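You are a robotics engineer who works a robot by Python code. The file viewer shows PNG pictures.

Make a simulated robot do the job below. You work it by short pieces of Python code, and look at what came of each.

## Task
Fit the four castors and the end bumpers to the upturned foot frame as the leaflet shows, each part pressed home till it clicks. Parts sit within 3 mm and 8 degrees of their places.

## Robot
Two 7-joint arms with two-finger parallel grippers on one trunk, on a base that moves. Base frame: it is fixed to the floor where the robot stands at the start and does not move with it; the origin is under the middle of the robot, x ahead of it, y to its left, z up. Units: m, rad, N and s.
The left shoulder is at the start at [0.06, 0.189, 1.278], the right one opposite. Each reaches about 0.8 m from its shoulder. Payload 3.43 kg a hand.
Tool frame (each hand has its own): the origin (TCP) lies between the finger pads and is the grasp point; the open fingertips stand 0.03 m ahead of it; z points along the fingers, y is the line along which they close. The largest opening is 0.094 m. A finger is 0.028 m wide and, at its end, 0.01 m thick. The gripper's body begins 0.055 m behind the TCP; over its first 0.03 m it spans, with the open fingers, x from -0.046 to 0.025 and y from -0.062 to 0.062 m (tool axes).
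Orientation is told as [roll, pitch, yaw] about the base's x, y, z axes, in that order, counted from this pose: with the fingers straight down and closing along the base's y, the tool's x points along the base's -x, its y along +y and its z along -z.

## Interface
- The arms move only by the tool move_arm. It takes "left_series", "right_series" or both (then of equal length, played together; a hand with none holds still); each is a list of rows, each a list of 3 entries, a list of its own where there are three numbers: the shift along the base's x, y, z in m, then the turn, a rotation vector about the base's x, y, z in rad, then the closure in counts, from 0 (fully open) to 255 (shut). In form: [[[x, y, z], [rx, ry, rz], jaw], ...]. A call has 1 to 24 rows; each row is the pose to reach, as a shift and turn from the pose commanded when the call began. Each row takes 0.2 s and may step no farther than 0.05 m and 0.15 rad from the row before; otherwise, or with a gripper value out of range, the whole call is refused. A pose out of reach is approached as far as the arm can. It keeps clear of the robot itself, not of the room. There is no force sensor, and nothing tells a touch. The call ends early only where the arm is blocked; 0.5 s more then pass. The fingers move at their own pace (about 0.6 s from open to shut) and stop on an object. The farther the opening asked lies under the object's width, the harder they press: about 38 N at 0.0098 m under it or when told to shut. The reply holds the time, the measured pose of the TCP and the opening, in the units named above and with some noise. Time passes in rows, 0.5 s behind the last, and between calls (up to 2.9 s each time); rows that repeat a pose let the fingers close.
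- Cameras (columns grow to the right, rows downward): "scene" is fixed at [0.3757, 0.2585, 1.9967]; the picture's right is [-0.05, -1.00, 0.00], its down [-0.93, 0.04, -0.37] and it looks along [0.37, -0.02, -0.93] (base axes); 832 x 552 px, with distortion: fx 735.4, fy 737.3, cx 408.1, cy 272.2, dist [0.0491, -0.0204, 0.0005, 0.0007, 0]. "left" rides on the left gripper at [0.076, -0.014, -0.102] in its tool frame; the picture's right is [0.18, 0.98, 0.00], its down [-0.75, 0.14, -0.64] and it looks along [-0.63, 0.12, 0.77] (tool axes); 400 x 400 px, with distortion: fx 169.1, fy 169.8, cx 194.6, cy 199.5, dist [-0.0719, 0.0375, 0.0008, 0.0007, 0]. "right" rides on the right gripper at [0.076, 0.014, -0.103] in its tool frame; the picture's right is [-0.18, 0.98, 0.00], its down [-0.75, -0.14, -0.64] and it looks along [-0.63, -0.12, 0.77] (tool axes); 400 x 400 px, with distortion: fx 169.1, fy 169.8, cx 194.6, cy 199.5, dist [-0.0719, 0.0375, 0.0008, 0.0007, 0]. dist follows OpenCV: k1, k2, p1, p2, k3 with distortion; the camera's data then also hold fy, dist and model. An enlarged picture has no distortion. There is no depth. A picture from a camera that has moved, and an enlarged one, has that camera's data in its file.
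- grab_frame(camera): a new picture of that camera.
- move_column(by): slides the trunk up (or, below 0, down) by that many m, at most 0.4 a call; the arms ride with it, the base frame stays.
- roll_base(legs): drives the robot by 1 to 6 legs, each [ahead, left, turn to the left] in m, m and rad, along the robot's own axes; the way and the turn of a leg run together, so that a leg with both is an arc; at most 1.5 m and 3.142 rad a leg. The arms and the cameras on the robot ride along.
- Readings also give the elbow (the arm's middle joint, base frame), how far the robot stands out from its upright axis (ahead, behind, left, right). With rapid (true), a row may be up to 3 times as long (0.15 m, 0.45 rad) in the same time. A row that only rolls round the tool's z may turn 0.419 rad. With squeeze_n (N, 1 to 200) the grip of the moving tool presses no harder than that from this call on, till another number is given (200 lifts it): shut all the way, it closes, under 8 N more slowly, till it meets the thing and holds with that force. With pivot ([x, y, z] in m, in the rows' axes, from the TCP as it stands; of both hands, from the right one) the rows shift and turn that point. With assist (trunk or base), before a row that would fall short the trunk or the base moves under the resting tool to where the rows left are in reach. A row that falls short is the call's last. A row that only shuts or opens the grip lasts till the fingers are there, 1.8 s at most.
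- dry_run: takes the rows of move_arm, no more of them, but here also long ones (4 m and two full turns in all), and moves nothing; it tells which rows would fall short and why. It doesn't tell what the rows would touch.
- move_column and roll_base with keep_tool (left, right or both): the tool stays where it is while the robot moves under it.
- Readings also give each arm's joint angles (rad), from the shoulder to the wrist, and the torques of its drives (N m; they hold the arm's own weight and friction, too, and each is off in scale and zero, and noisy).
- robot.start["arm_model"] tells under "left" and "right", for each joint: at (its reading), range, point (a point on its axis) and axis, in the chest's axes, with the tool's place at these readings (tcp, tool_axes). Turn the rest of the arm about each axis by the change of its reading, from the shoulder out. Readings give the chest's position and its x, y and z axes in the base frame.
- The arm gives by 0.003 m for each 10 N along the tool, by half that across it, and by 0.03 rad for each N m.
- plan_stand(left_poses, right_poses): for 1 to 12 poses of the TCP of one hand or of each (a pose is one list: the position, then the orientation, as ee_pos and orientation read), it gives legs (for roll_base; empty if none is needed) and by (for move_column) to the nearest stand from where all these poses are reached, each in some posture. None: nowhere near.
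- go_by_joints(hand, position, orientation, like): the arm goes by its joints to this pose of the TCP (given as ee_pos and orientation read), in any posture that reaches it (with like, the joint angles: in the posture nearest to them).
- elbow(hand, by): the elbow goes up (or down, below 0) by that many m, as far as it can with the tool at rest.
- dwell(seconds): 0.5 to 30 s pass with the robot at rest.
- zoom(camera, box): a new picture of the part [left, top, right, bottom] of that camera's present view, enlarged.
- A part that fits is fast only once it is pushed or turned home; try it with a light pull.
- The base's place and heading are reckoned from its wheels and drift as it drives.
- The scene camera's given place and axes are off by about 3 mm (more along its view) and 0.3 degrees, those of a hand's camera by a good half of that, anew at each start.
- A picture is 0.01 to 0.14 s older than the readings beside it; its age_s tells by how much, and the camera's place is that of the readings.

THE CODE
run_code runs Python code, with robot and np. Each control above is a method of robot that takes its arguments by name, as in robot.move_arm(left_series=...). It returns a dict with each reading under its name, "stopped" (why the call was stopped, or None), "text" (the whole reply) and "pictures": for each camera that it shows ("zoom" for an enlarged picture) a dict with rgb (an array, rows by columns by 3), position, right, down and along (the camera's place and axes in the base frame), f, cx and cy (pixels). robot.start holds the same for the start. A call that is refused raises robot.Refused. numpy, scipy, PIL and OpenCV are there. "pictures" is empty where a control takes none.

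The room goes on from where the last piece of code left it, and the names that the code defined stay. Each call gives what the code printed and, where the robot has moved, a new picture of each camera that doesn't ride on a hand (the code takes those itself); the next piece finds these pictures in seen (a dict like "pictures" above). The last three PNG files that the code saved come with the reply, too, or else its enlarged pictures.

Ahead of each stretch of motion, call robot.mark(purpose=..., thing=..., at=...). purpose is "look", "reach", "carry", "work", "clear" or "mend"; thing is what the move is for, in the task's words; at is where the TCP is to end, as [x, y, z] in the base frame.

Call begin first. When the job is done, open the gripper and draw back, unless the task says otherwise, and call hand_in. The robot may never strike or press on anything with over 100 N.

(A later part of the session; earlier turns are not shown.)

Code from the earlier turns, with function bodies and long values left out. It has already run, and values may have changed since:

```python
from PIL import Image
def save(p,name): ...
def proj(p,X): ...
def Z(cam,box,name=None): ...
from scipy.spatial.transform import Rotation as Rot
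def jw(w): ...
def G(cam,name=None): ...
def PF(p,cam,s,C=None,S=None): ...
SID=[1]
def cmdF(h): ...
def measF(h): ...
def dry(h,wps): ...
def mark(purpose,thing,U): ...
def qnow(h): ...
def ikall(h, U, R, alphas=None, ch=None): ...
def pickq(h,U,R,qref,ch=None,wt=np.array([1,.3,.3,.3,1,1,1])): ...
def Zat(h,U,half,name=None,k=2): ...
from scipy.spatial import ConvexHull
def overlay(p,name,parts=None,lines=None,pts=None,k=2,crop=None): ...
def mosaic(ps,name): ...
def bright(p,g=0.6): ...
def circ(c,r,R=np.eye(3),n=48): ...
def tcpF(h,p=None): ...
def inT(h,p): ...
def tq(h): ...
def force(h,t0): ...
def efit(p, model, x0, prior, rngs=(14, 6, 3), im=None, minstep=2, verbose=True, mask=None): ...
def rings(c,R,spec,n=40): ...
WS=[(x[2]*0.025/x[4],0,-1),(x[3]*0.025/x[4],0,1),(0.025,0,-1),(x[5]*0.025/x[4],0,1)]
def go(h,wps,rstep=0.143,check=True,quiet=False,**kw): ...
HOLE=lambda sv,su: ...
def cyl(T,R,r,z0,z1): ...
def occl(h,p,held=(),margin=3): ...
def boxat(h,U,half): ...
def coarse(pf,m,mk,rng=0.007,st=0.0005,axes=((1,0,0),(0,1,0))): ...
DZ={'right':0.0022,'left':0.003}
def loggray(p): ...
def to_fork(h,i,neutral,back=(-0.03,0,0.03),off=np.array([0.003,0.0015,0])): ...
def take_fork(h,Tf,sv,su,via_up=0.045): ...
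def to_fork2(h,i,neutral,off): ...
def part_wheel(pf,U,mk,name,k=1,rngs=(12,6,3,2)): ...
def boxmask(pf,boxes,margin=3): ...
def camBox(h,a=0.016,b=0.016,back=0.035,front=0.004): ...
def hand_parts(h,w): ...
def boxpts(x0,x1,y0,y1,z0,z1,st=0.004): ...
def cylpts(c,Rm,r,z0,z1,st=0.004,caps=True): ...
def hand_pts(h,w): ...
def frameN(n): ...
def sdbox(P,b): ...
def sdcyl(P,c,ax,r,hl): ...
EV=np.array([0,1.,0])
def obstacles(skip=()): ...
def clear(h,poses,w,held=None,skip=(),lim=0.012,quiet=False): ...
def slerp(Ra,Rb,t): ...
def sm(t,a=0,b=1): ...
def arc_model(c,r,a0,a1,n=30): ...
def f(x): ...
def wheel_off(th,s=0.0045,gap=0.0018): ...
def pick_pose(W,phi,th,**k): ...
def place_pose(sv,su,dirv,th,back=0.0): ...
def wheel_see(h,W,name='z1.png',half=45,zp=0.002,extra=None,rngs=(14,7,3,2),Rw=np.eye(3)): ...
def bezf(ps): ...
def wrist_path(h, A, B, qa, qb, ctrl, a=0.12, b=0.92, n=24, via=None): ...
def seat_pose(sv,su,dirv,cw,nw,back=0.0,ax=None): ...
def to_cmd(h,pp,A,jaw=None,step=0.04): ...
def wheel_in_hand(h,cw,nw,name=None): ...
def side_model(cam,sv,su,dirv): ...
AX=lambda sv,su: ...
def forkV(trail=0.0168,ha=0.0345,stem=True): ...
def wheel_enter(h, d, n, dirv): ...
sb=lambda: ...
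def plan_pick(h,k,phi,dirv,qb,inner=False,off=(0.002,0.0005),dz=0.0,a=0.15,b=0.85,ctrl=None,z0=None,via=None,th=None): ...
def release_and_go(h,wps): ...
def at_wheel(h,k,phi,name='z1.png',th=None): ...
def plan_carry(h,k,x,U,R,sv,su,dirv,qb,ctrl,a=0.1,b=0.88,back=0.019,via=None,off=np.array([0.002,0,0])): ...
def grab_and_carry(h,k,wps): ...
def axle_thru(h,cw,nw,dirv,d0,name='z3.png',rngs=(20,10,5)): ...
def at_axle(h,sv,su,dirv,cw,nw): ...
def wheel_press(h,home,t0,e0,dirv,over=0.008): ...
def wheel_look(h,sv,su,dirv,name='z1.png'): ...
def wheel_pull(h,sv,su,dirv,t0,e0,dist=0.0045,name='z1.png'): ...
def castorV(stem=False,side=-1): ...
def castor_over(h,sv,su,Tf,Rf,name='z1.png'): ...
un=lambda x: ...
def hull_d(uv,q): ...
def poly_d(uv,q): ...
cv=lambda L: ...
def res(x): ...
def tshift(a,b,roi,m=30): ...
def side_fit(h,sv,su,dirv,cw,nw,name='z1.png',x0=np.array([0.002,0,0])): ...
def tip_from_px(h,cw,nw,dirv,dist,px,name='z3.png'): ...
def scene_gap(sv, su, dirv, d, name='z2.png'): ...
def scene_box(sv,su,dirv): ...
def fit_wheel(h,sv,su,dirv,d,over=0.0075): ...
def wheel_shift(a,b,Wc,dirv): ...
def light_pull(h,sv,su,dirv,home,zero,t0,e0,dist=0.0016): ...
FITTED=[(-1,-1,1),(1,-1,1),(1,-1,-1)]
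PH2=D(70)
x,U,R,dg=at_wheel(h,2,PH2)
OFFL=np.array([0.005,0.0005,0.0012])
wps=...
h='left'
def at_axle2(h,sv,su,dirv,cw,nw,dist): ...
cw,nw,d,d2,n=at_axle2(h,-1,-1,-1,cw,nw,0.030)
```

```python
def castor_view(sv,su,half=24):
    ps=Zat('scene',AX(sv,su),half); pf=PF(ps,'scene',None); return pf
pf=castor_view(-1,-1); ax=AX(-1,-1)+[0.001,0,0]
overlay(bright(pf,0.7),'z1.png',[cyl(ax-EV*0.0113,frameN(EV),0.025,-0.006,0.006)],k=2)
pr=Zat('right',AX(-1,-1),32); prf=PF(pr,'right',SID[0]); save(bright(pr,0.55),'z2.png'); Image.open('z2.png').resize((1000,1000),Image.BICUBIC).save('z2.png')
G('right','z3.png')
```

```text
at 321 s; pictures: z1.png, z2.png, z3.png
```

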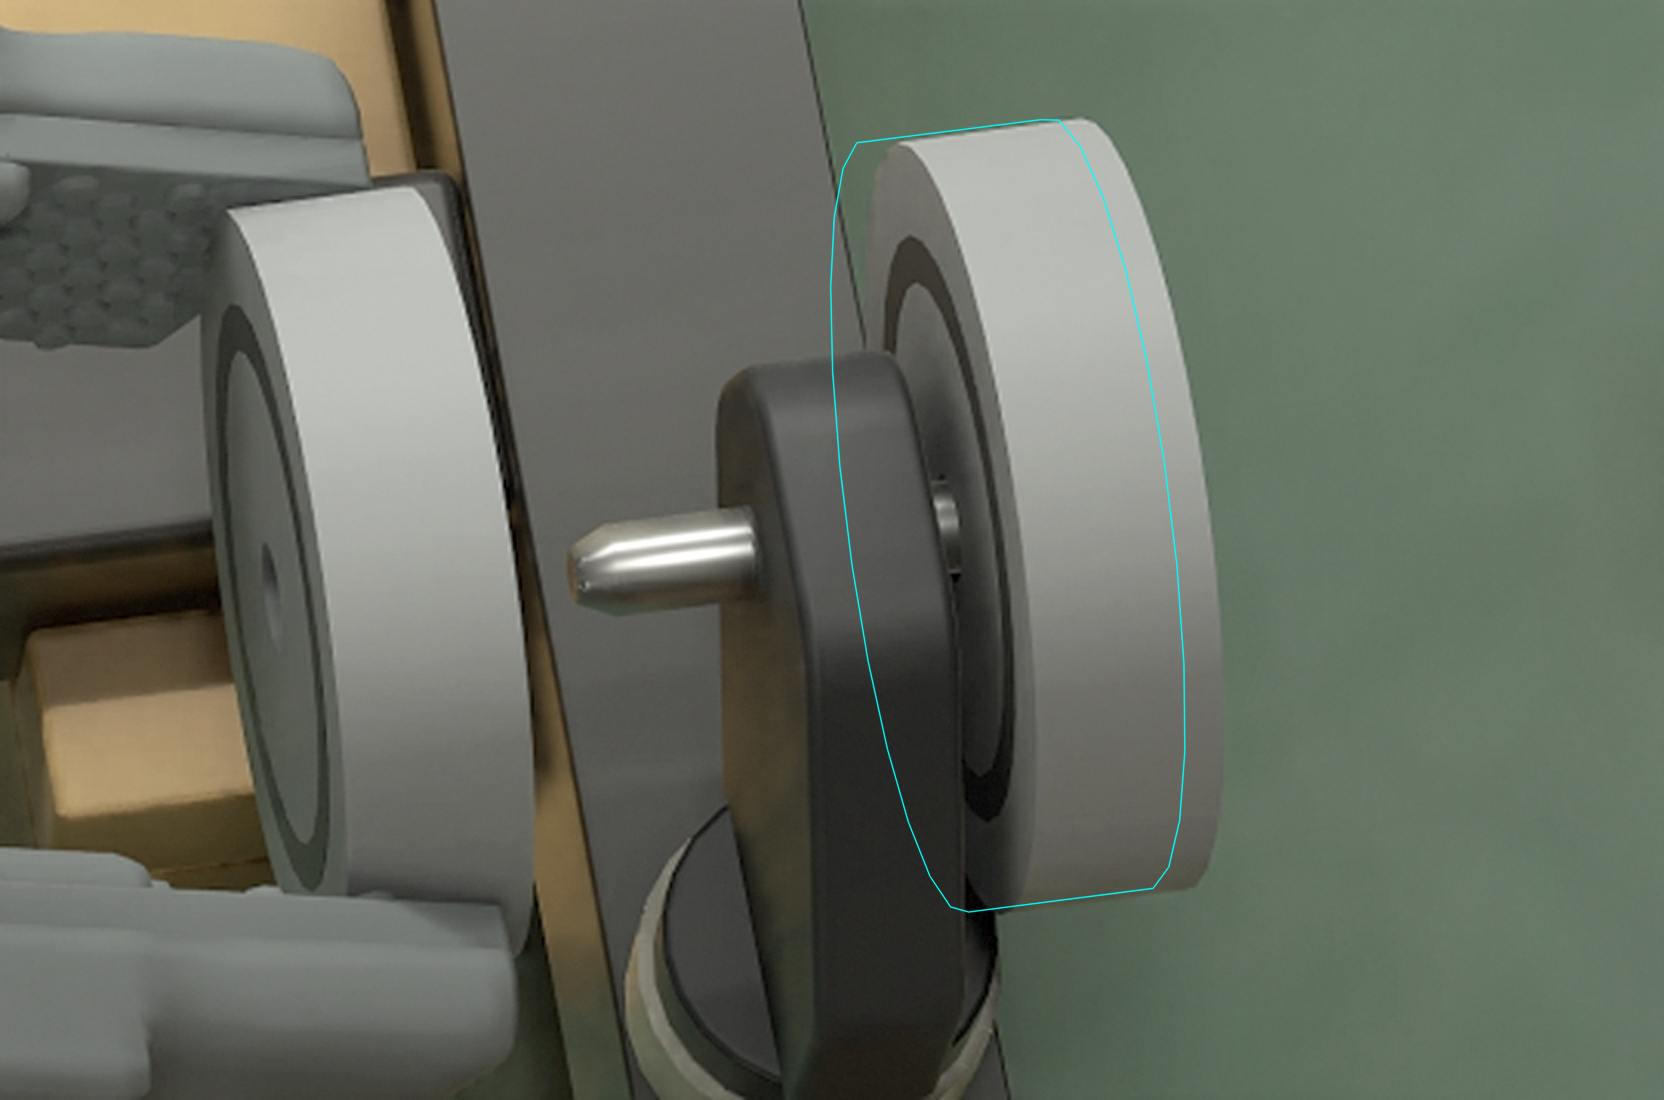

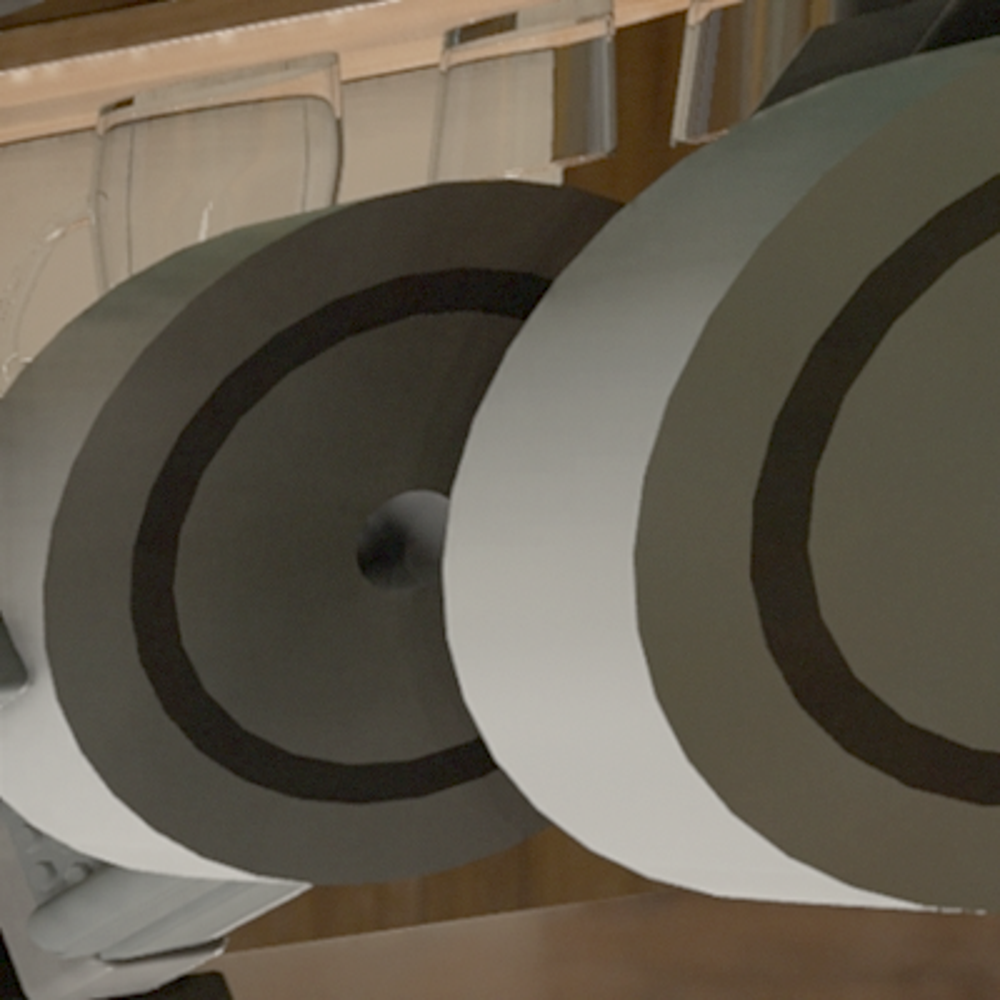

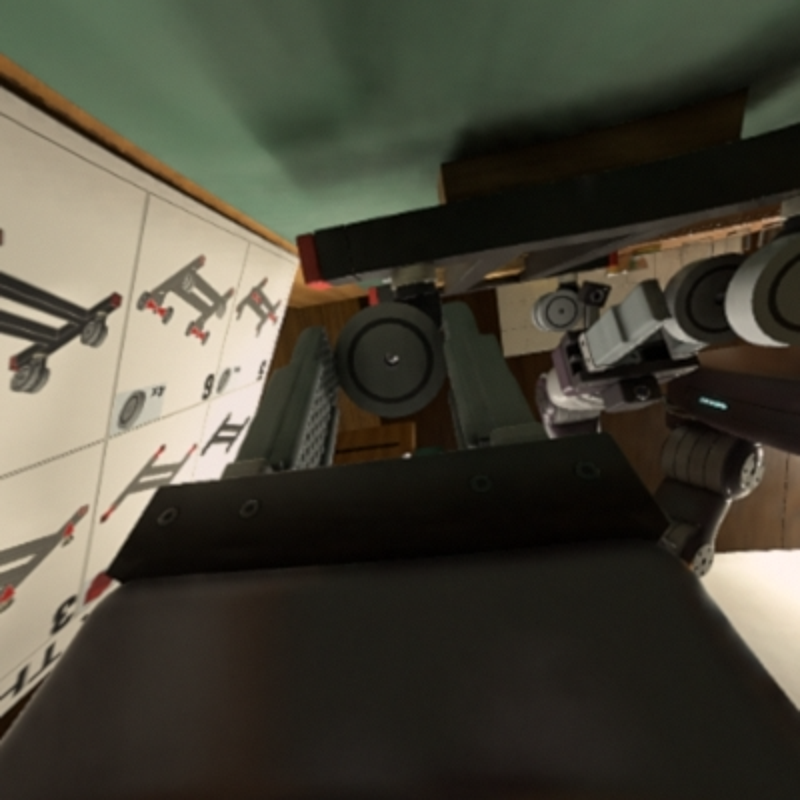

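```python
h='left'; dirv=-1; e=-EV
home,t0,e0,ok=wheel_enter(h,d2,None,dirv); assert ok
t0=tq(h); c0=cmdF(h)[0]; e0=0.5*(e0+measF(h)[0]-c0)
bs=scene_box(-1,-1,dirv); g=G(h); c=proj(inT(h,g),cw-nw*0.006); bh=[c[0]-9,c[1]-9,c[0]+9,c[1]+9]
sa=Z('scene',bs); ims=[Z(h,bh)]; sims=[sa]
for s_ in (-0.0015,0.0,0.0013,0.0028):
    go(h,[(home+e*s_,None,255,0.005)],quiet=True); F=force(h,t0); sb_=Z('scene',bs); ims.append(Z(h,bh)); sims.append(sb_)
    pf=PF(sa,'scene',None); q=proj(pf,AX(-1,-1)+[-0.022,0,-0.012]).astype(int)
    print(s_,'wheel moved',np.round(wheel_shift(sa,sb_,AX(-1,-1)-e*0.017,dirv)*1000,2),'fork px',tshift(sa,sb_,(q[0]-10,q[1]+20,q[0]+75,min(q[1]+110,549)),25))
row=lambda L:np.hstack([np.asarray(bright(q,0.55)['rgb']) for q in L])
Image.fromarray(row(ims)).save('z1.png'); mosaic([bright(q,0.7) for q in sims[1:]],'z2.png')
```

```text
left at [-0.0747 -0.0833  0.9938] err [-1.3 -0.4  0.8] mrad [ 3. -2.  2.] w 0.0477 q [-0.5   0.76  0.8   1.52 -1.11 -1.06  0.06] tq [-0.04, -11.45, -7.57, -2.52, 0.26, -1.16, 0.0] elb [-0.12  0.12  1.36]
force by hand ~ [ 1.3 -1.5 -0.5]
lag [ 1.4 -1.3  0.1]
force by hand ~ [-0.5  2.6  1.4]
-0.0015 wheel moved [-0.17 -4.75  0.  ] fork px [-0. -0.]
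force by hand ~ [-0.7  2.   1.3]
0.0 wheel moved [-0.03 -5.07  0.  ] fork px [-0.   -0.01]
force by hand ~ [-0.1 -2.4 -0.4]
0.0013 wheel moved [-0.06 -5.56  0.  ] fork px [0.03 0.05]
force by hand ~ [-0.3 -3.6  0.4]
0.0028 wheel moved [-0.38 -6.67  0.  ] fork px [0.24 0.24]
at 324 s; pictures: scene, z1.png, z2.png
```

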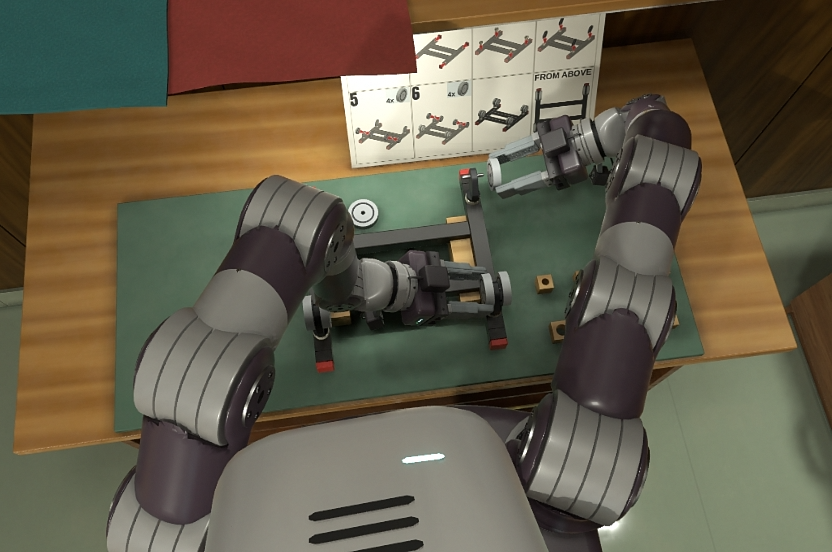

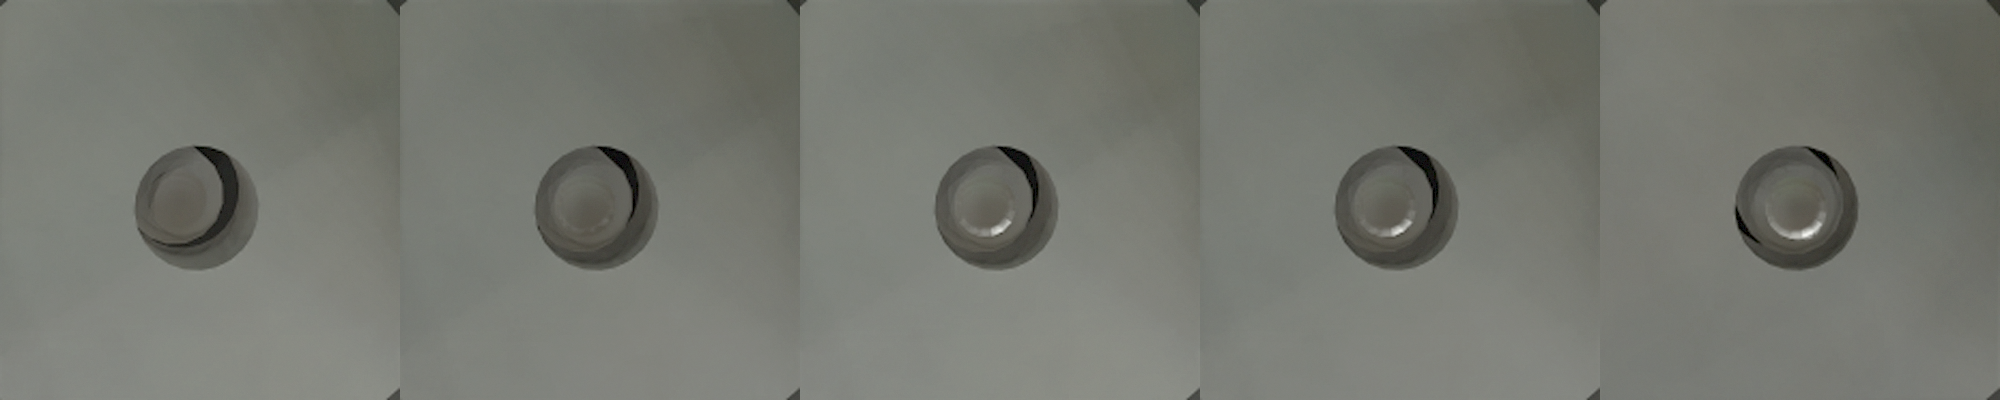

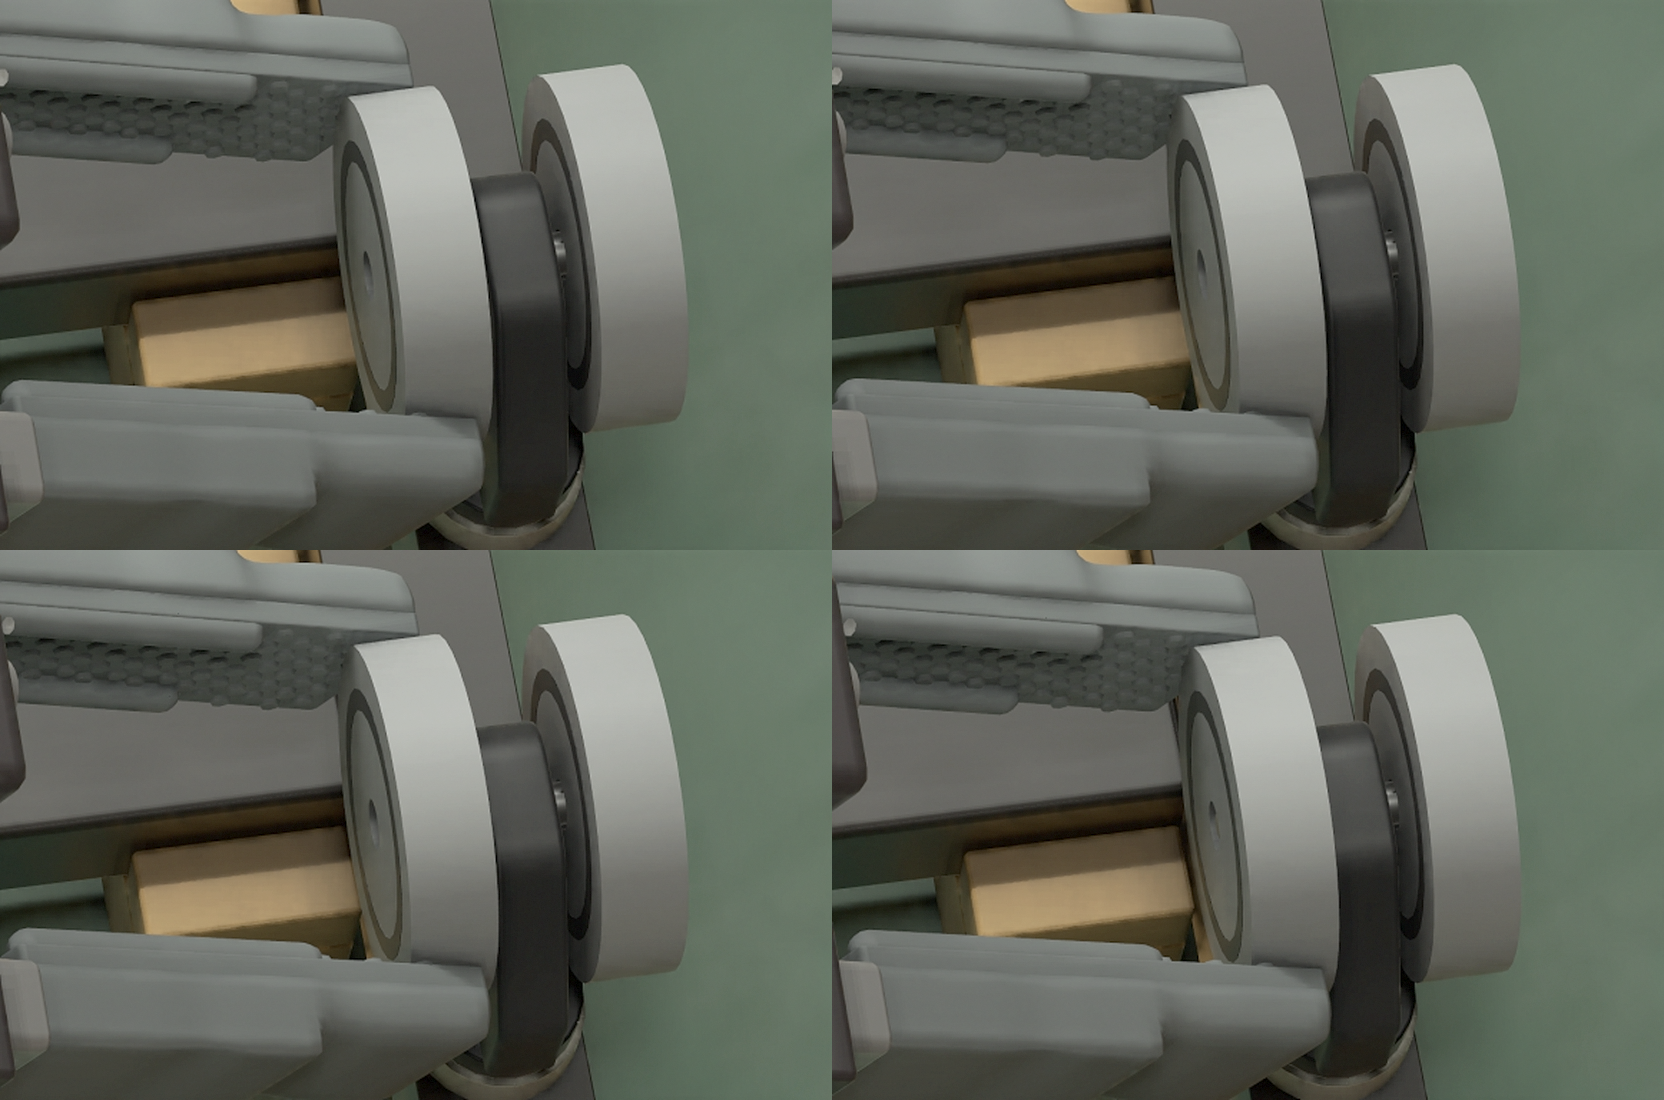

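```python
print(cmdF('left'), measF('left'))
print(home,t0,e0,c0)
```

```text
(array([-0.0734, -0.0918,  0.993 ]), array([[ 0.0025,  1.    , -0.0047],
       [ 0.4662, -0.0054, -0.8847],
       [-0.8847,  0.    , -0.4662]])) (array([-0.0758, -0.0897,  0.9933]), array([[ 0.0022,  1.    , -0.0011],
       [ 0.4696, -0.002 , -0.8829],
       [-0.8829,  0.0014, -0.4696]]))
[-0.0734 -0.089   0.993 ] [ -0.04 -11.45  -7.57  -2.52   0.26  -1.16   0.  ] [-0.002   0.0003  0.0008] [-0.0734 -0.083   0.993 ]
at 324 s; pictures: none, as the robot has not moved
```

```python
e=-EV
mark('work','wheel',home+e*0.005)
go(h:='left',[(home+e*0.005,None,255,0.003)]); force('left',t0)
z0=light_pull('left',-1,-1,-1,home,home@e+0.0007,t0,e0)
print(z0)
```

```text
left at [-0.0757 -0.0897  0.9933] err [-2.3  4.3  0.3] mrad [ 4. -1.  3.] w 0.0477 q [-0.52  0.76  0.8   1.51 -1.09 -1.05  0.07] tq [-2.43, -13.59, -9.69, -4.06, 0.43, -1.96, 0.04] elb [-0.13  0.12  1.36]
force by hand ~ [ 0.4 -8.4  0.5]
force by hand ~ [1.5 6.1 1.8]
lag [-0.3 -1.8 -0.6] wheel moved [0.02 0.08 0.  ] socket shift in hand picture px [ 0.12 -0.28]
[-0.0734 -0.0897  0.993 ]
at 326 s; pictures: scene, z1.png
```

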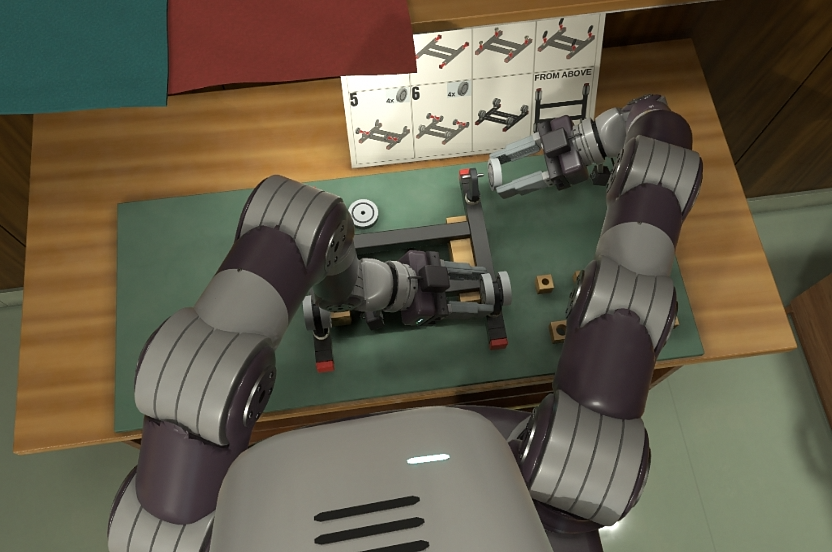

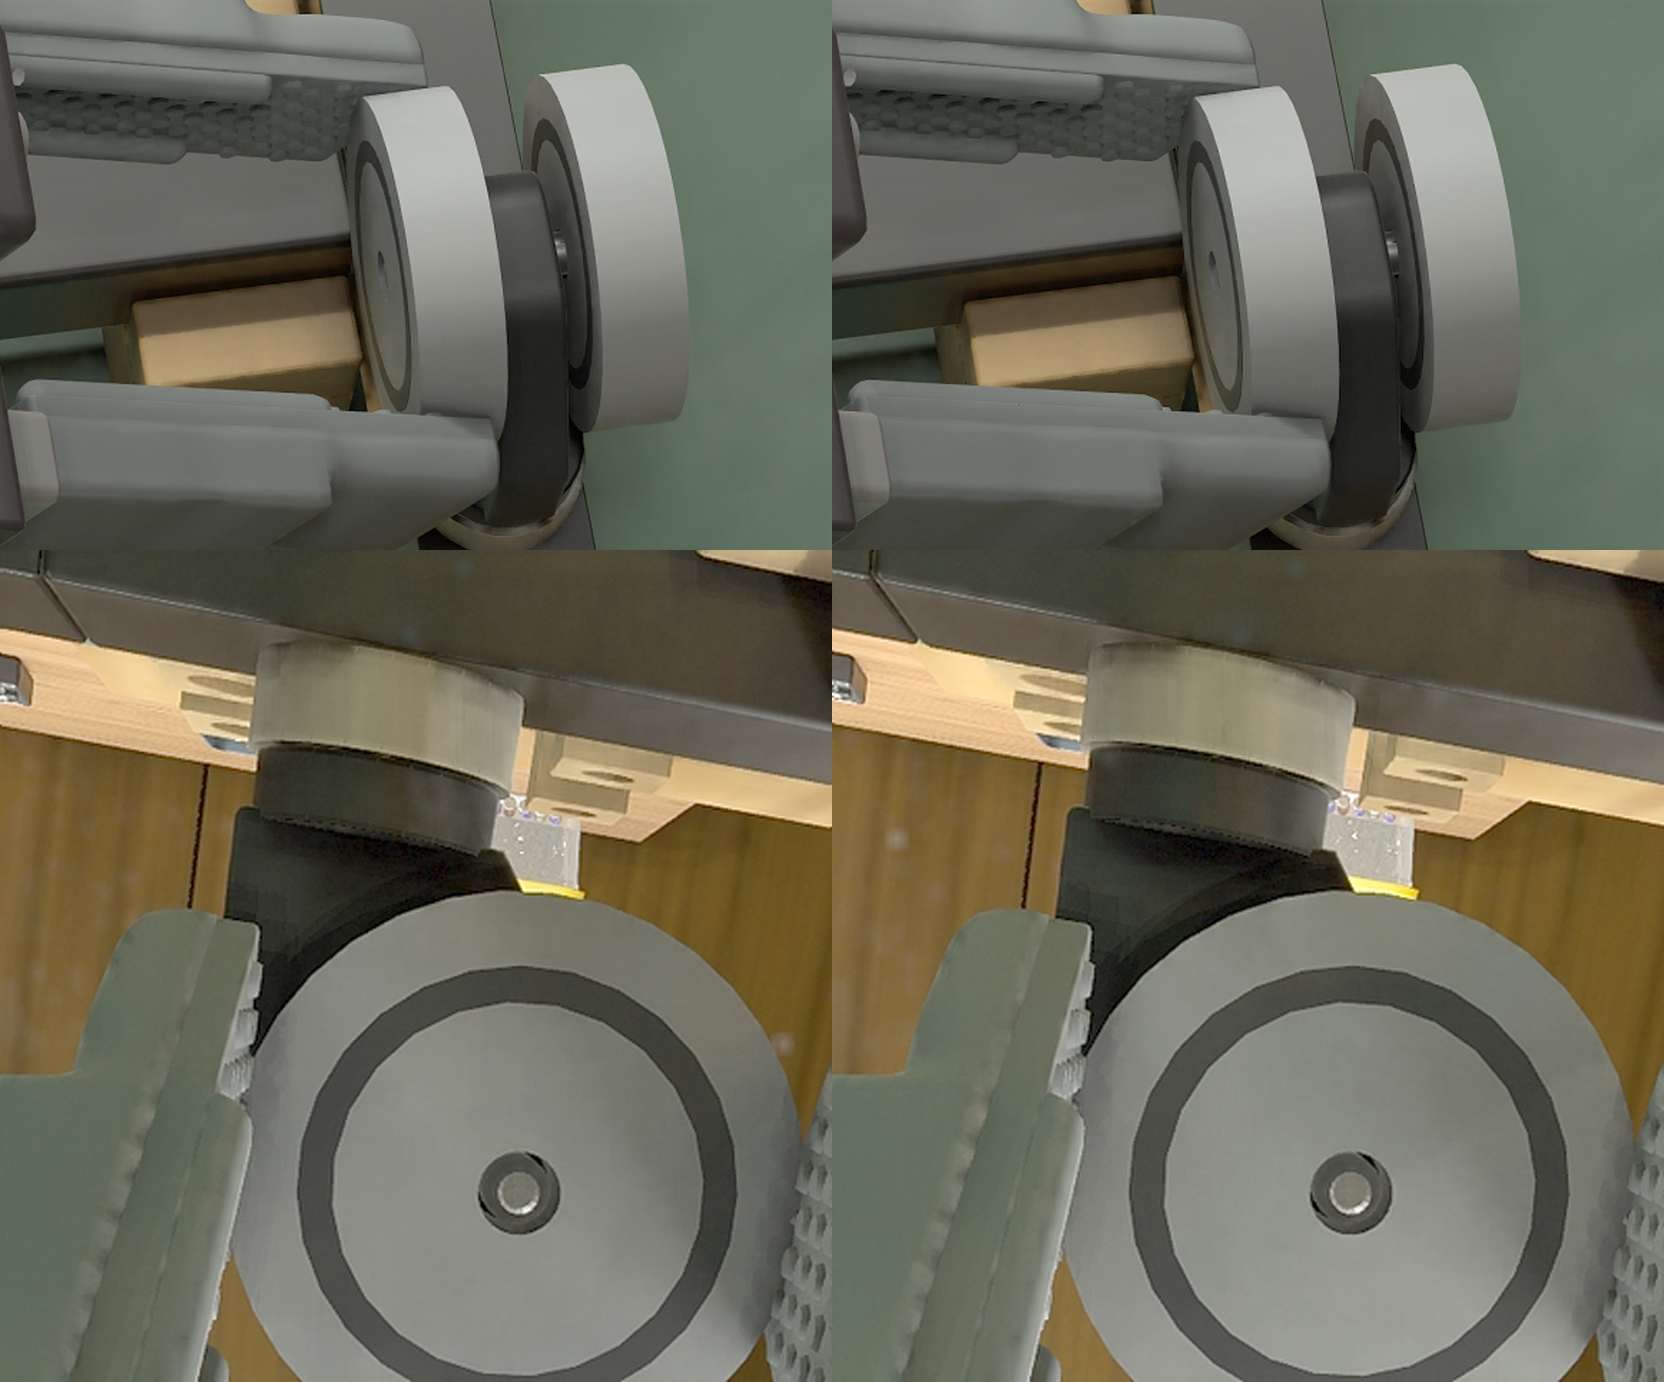

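```python
FITTED.append((-1,-1,-1))
RVv=np.array([[0,1,0],[1,0,0],[0,0,-1.]])
Uc,Rc=cmdF('left'); A=(z0+[0,0,DZ['left']],Rc); B=(np.array([-0.0745,-0.1540,1.010]),RVv)
pos=bezf([A[0],A[0]+[0,0.004,0.035],B[0]+[0,0.02,0.05],B[0]+[0,0,0.04],B[0]])
ts=np.linspace(0,1,17)[1:]
rv=Rot.from_matrix(B[1]@A[1].T).as_rotvec()
pp=[(pos(t),Rot.from_rotvec(rv*float(np.clip((t-0.03)/0.8,0,1))).as_matrix()@A[1]) for t in ts]
clear('left',[(U-[0.0035,0,0],R) for U,R in pp],0.068,lim=0.02)
wps=[(U-[0,0,DZ['left']],R,jw(0.068),0.015) for U,R in pp]
dry('left',[w[:2] for w in wps])
print(pickq('left',*B,qnow('left')))
```

```text
clear: fing-fork-1-1 4.7@0, fing-F-1-1-1 7.9@0, fing-F-1-11 8.8@15
left dry: left hand would fall short: row 12, 13, 14, 15, 16 (row 12: joint 5 at its end (1 is at the shoulder); short by 0.005 m and 0.087 rad; another posture of the arm reaches the last pose; with assist the robot looks for a place from which the rows are in reach)
[-0.9613  1.0039  0.1098  1.3363  0.0013  0.6887 -0.6129]
at 326 s; pictures: scene
```

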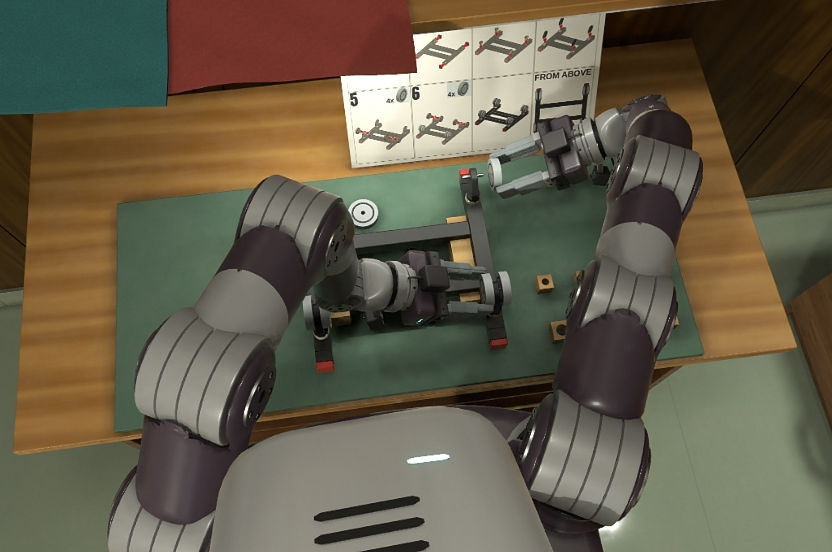

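```python
def Rdown(al): # pointing -v, al below horizontal
    z=np.array([0,-np.cos(al),-np.sin(al)]); y=np.array([1.,0,0]); return np.c_[np.cross(y,z),y,z]
print([np.round(j['range'],2) for j in robot.start['arm_model']['left']['joints']] if 'joints' in robot.start['arm_model']['left'] else robot.start['arm_model']['left'].keys())
for al in (40,50,60,70,80,90):
    a=np.radians(al); R=Rdown(a); corner=np.array([-0.078,-0.1455,0.9825]); U=corner-R@np.array([0.014 if al<90 else 0.006,0,0.03])
    o=ikall('left',U,R); o=sorted(o,key=lambda x:np.linalg.norm(x[0]-qnow('left')))
    print(al,U,[(np.round(q,2).tolist(),round(m,2)) for q,m in o[:1]], np.round(pickq('left',U,R,qnow('left')),2))
```

```text
dict_keys(['at', 'range', 'point', 'axis', 'slides', 'tcp', 'tool_axes'])
40 [-0.078  -0.1315  1.0125] [([-0.68, 0.65, 0.74, 1.51, -1.09, -0.74, 0.28], np.float64(0.92))] [-0.68  0.75  0.54  1.66 -1.04 -0.77  0.21]
50 [-0.078  -0.1369  1.0145] [([-0.74, 0.72, 0.49, 1.64, -1.18, -0.54, 0.42], np.float64(0.92))] [-0.74  0.88  0.17  1.84 -1.11 -0.56  0.34]
60 [-0.078  -0.1426  1.0155] [([-0.8, 0.74, 0.4, 1.61, -1.56, -0.36, 0.86], np.float64(0.86))] [-0.8   0.95 -0.02  1.87 -1.42 -0.36  0.72]
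70 [-0.078  -0.1484  1.0155] [([-0.87, 0.8, 0.29, 1.56, -2.33, -0.31, 1.68], np.float64(0.53))] [-0.87  0.8   0.29  1.56 -2.33 -0.31  1.68]
80 [-0.078  -0.1541  1.0145] [([-0.92, 0.76, 0.47, 1.27, 0.22, 0.51, -0.83], np.float64(0.45))] [-0.92  0.9   0.16  1.48  0.24  0.46 -0.86]
90 [-0.078  -0.1515  1.0125] [([-0.96, 0.94, 0.2, 1.3, 0.0, 0.69, -0.61], np.float64(0.27))] [-0.96  0.94  0.2   1.3   0.    0.69 -0.61]
at 326 s; pictures: none, as the robot has not moved
```

```python
for al in (50,55,60):
  for cv_,cz in((-0.1455,0.9825),(-0.1465,0.980),(-0.145,0.980)):
    R=Rdown(np.radians(al)); U=np.array([-0.0782,cv_,cz])-R@np.array([0.014,0,0.03])
    print(al,cv_,cz,U); clear('left',[(U+[0,0.003,0],R)],0.049,lim=0.012,skip=())
```

```text
50 -0.1455 0.9825 [-0.0782 -0.1369  1.0145]
  clear: fing-fork-1-1 -4.1@0, fing-F-1-11 -0.5@0, fing-F-1-1-1 3.9@0
50 -0.1465 0.98 [-0.0782 -0.1379  1.012 ]
  clear: fing-fork-1-1 -4.3@0, fing-F-1-11 -0.5@0, fing-F-1-1-1 3.3@0
50 -0.145 0.98 [-0.0782 -0.1364  1.012 ]
  clear: fing-fork-1-1 -4.3@0, fing-F-1-11 -0.5@0, fing-F-1-1-1 2.7@0
55 -0.1455 0.9825 [-0.0782 -0.1398  1.0151]
  clear: fing-fork-1-1 -2.8@0, fing-F-1-11 -0.5@0, fing-F-1-1-1 5.5@0
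55 -0.1465 0.98 [-0.0782 -0.1408  1.0126]
  clear: fing-fork-1-1 -3.5@0, fing-F-1-11 -0.5@0, fing-F-1-1-1 5.0@0
55 -0.145 0.98 [-0.0782 -0.1393  1.0126]
  clear: fing-fork-1-1 -4.3@0, fing-F-1-11 -0.5@0, fing-F-1-1-1 4.0@0
60 -0.1455 0.9825 [-0.0782 -0.1426  1.0155]
  clear: fing-fork-1-1 -1.5@0, fing-F-1-11 -0.5@0, fing-F-1-1-1 7.2@0
60 -0.1465 0.98 [-0.0782 -0.1436  1.013 ]
  clear: fing-fork-1-1 -2.0@0, fing-F-1-11 -0.5@0, fing-F-1-1-1 6.9@0
60 -0.145 0.98 [-0.0782 -0.1421  1.013 ]
  clear: fing-fork-1-1 -3.5@0, fing-F-1-11 -0.5@0, fing-F-1-1-1 5.8@0
at 326 s; pictures: none, as the robot has not moved
```

```python
for V in forkV(stem=False):
    W=V+HOLE(-1,-1)+[0,0,0.008]
    P=W[:,[0,2]]; 
    try: print(np.round(P[ConvexHull(P).vertices]*1000,1).tolist(), np.round(W[:,1].min(),4),np.round(W[:,1].max(),4))
    except Exception as ex: print(ex)
pf=castor_view(1,1,22); pf2=castor_view(-1,1,22)
mosaic([bright(pf,0.6),bright(pf2,0.6)],'z1.png')
g=G('right'); ph=Z('right',boxat('right',HOLE(-1,1)+[0.008,0,0.025],50)); save(bright(ph,0.5),'z2.png')
```

```text
[[-107.0, 959.0], [-84.5, 959.0], [-66.5, 986.0], [-69.0, 996.0], [-77.0, 1001.0], [-89.0, 1000.0], [-107.0, 976.5]] -0.1349 -0.1251
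[[-106.0, 953.0], [-84.0, 953.0], [-84.0, 959.0], [-106.0, 959.0]] -0.141 -0.119
[[-80.8, 986.0], [-80.3, 985.4], [-79.7, 984.9], [-79.0, 984.6], [-78.2, 984.5], [-77.4, 984.6], [-76.7, 984.9], [-76.1, 985.4], [-75.6, 986.0], [-75.3, 986.7], [-75.2, 987.5], [-75.3, 988.3], [-75.6, 989.0], [-76.1, 989.6], [-76.7, 990.1], [-77.4, 990.4], [-78.2, 990.5], [-79.0, 990.4], [-79.7, 990.1], [-80.3, 989.6], [-80.8, 989.0], [-81.1, 988.3], [-81.2, 987.5], [-81.1, 986.7]] -0.147 -0.113
at 326 s; pictures: z1.png, z2.png
```

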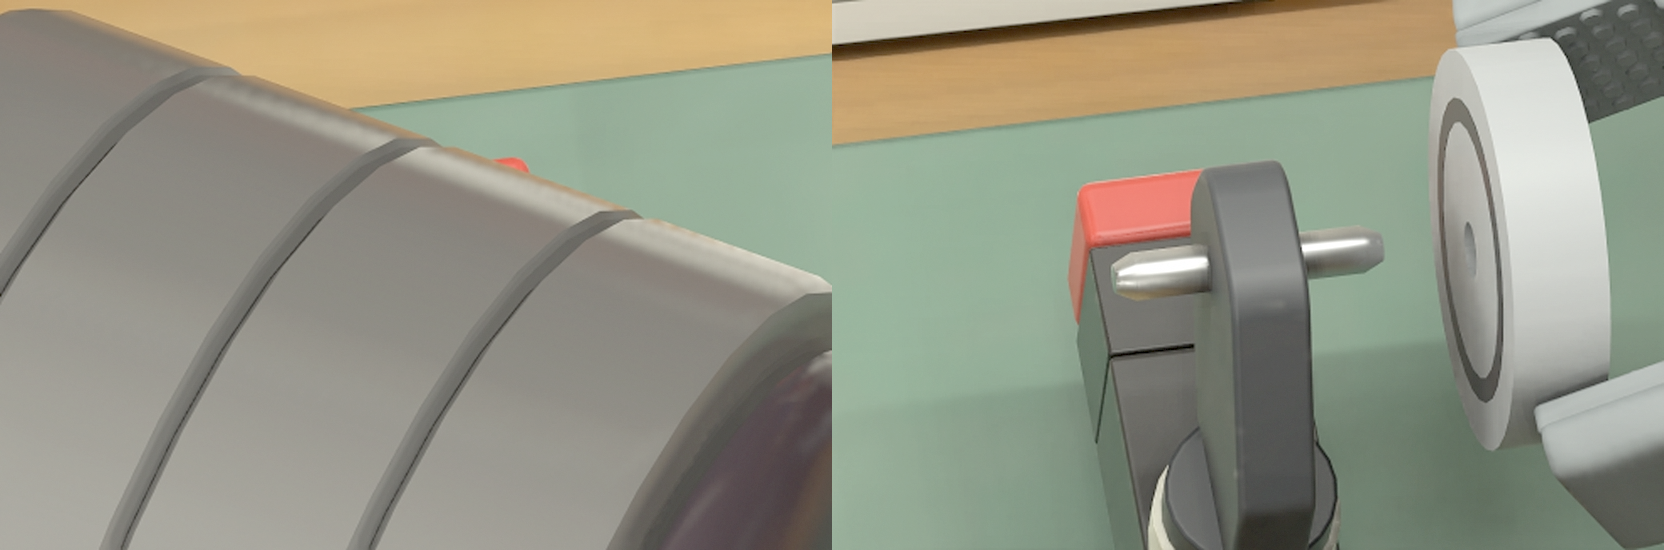

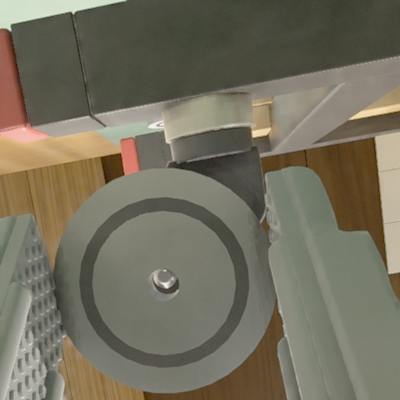

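```python
R52=Rdown(np.radians(52)); Ut=np.array([-0.0782,-0.1465,0.980])-R52@np.array([0.014,0,0.03])
offL=np.array([0.0046,0.0005,0.0005])
Uc,Rc=cmdF('left'); A=(z0+[0,0,DZ['left']],Rc); B=(Ut+offL,R52)
pos=bezf([A[0],A[0]+[0,0.0,0.022],B[0]+[0,0.018,0.024],B[0]])
ts=np.linspace(0,1,11)[1:]; rv=Rot.from_matrix(B[1]@A[1].T).as_rotvec()
pp=[(pos(t),Rot.from_rotvec(rv*float(np.clip(t/0.85,0,1))).as_matrix()@A[1]) for t in ts]
clear('left',[(U-[0.0046,0,0],R) for U,R in pp],0.068,lim=0.015)
wps=[(U-[0,0,DZ['left']],R,jw(0.068),0.014) for U,R in pp]
r=dry('left',[w[:2] for w in wps]); assert 'every row' in r['text']
mark('clear','wheel',z0); go('left',[(z0,None,255,0.005)],quiet=True); go('left',[(None,None,jw(0.068))],quiet=True)
mark('mend','wheel',wps[-1][0]); go('left',wps)
a=Z('left',boxat('left',AX(-1,-1)+[0,-0.012,0.005],50)); pf=PF(a,'left',SID[0])
print(tcpF('left',a)[0],Ut)
overlay(bright(pf,0.55),'z1.png',lines=[circ(AX(-1,-1)+[0,dv,0],0.025,frameN(EV)) for dv in(0.017,-0.0075)],k=2)
save(bright(castor_view(-1,-1,30),0.7),'z2.png')
```

```text
clear: fing-fork-1-1 5.2@4, fing-F-1-1-1 8.9@2, fing-F-1-11 9.0@8
left dry: every row is in reach
left at [-0.0752 -0.1375  1.0115] err [-1.6  1.   1.8] mrad [-1. -3.  1.] w 0.0676 q [-0.75  0.69  0.55  1.58 -1.25 -0.49  0.51] tq [0.53, -12.05, -8.94, -3.72, 0.1, -0.73, -0.02] elb [-0.17  0.07  1.42]
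[-0.0742 -0.1348  1.0124] [-0.0782 -0.1391  1.0123]
at 328 s; pictures: scene, z1.png, z2.png
```

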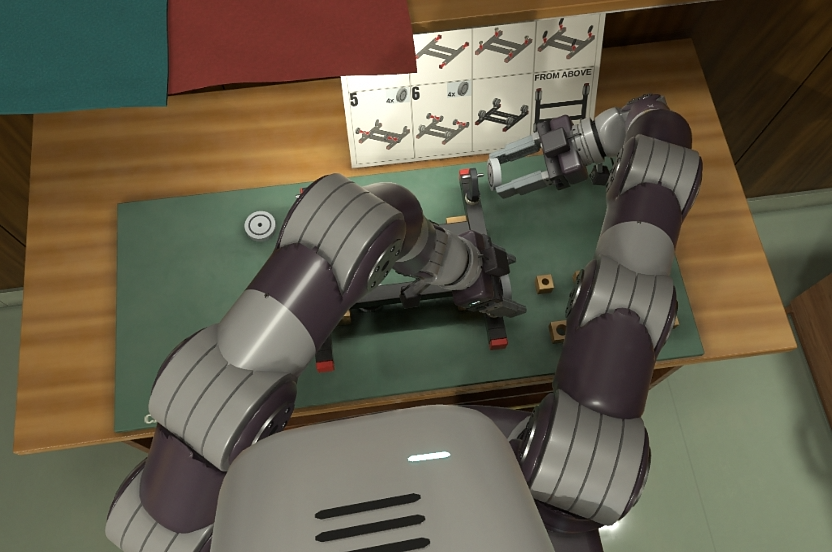

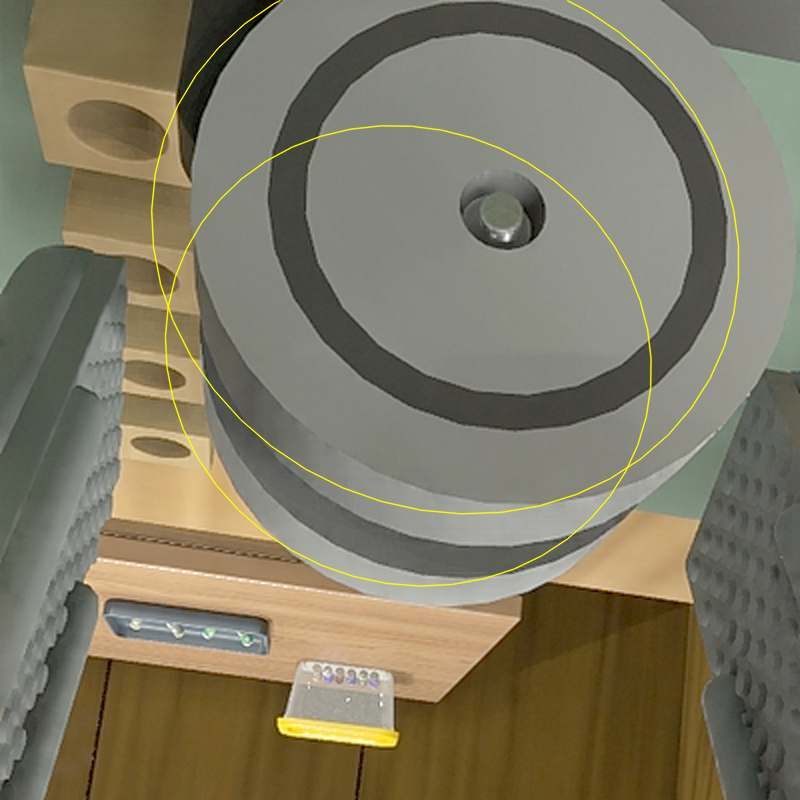

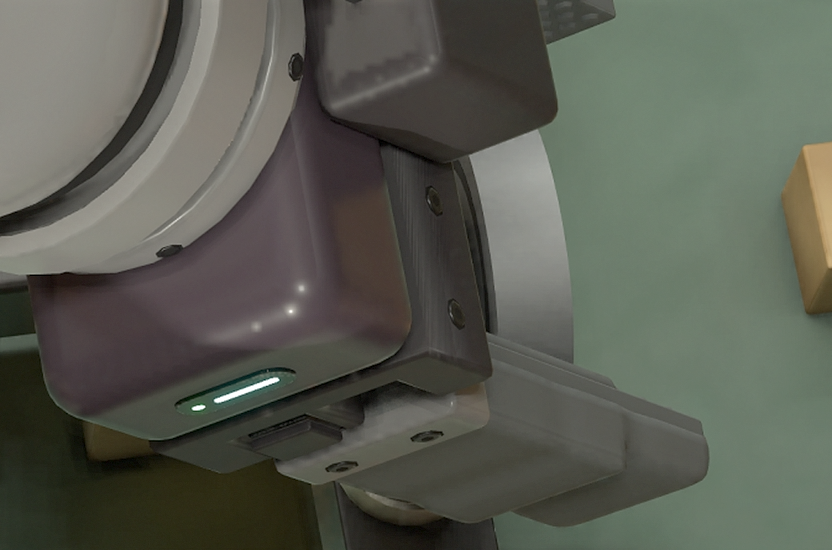

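```python
print(WS)
h='left'
a=Z(h,boxat(h,AX(-1,-1)+[0.004,0.008,0.002],48)); pf=PF(a,h,SID[0]); U,R=tcpF(h,a)
x0=AX(-1,-1)+[0.004,0.017,0.001]; Rw=frameN(EV); mk=occl(h,a)
spec=[(r,0,0 if r>0.02 or r<0.005 else pol) for r,z,pol in WS[:3]]
x0=x0+coarse(pf,rings(x0,Rw,spec,n=40),mk,rng=0.005,axes=((1,0,0),(0,0,1)))
x=efit(pf,lambda x:rings(x,Rw,spec,n=60),x0,[.003,.004,.003],rngs=(10,5,3,2),mask=mk,im=loggray(pf),minstep=1.0)
print('inner face centre',x,'rel tcp',x-U,'planned',AX(-1,-1)+[0,0.017,0]-Ut)
overlay(bright(pf,0.55),'z1.png',lines=[circ(x,r,Rw) for r,_,_ in WS]+[circ(x+[0,-0.0245,0],0.025,Rw)],pts=efit.pts,k=2)
```

```text
[(np.float64(0.015905242490635674), 0, -1), (np.float64(0.018988403156776697), 0, 1), (0.025, 0, -1), (np.float64(0.003555757943710671), 0, 1)]
efit d [-0.22  4.34  3.53] n 171 / 180 med px 0.37
inner face centre [-0.0749 -0.1087  0.9875] rel tcp [-0.0008  0.0261 -0.0249] planned [ 0.      0.0261 -0.0248]
at 328 s; pictures: z1.png
```

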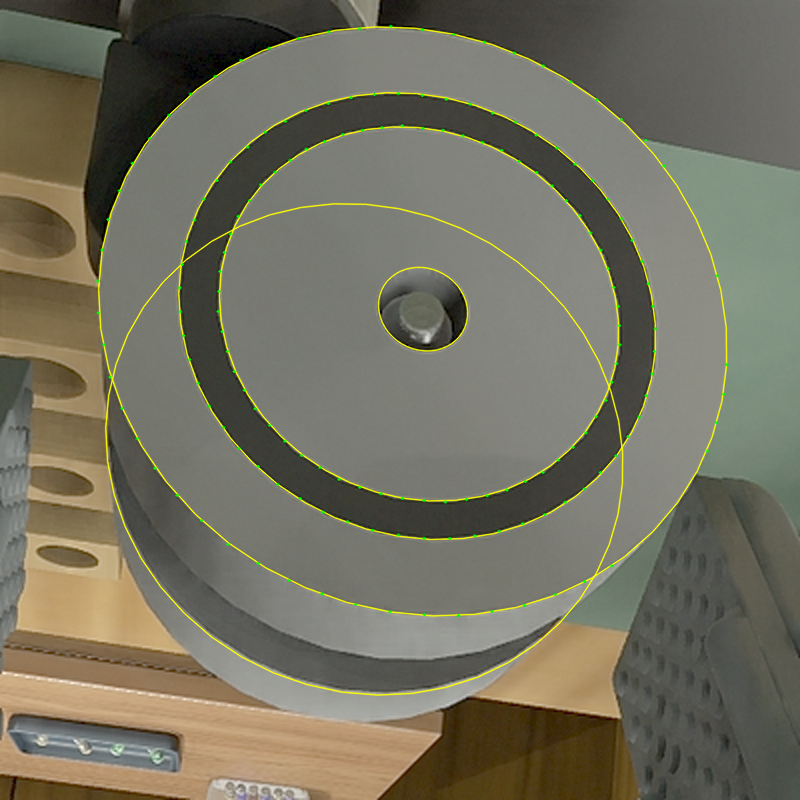

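```python
Ug=cmdF(h)[0]+[-0.0008,0,0]
mark('mend','wheel',Ug); go(h,[(Ug,None,jw(0.06),0.005)],quiet=True); tA=tq(h); go(h,[(None,None,255)]); force(h,tA)
bx=boxat(h,AX(-1,-1)+[0.004,0.008,0.002],48); aG=Z(h,bx)
mark('mend','wheel',Ug-EV*0.016); go(h,[(Ug-EV*0.016,None,255,0.006)]); 
t0=tq(h); e0=measF(h)[0]-cmdF(h)[0]
bG=Z(h,bx); mosaic([bright(aG,0.55),bright(bG,0.55)],'z1.png'); save(bright(castor_view(-1,-1,30),0.7),'z2.png')
```

```text
left at [-0.0755 -0.1378  1.0115] err [-1.1  0.8  1.8] mrad [ 1.  2. -1.] w 0.0482 q [-0.75  0.7   0.54  1.58 -1.26 -0.49  0.52] tq [0.16, -12.59, -8.61, -3.48, 0.2, -0.67, -0.05] elb [-0.16  0.07  1.42]
force by hand ~ [ 0.3 -0.5 -0.6]
left at [-0.0763 -0.1537  1.0101] err [-1.9  0.9  0.4] mrad [ 1.  2. -1.] w 0.0482 q [-0.78  0.73  0.5   1.55 -1.28 -0.47  0.57] tq [0.22, -12.92, -9.02, -3.95, 0.26, -0.76, -0.07] elb [-0.17  0.06  1.42]
at 331 s; pictures: scene, z1.png, z2.png
```

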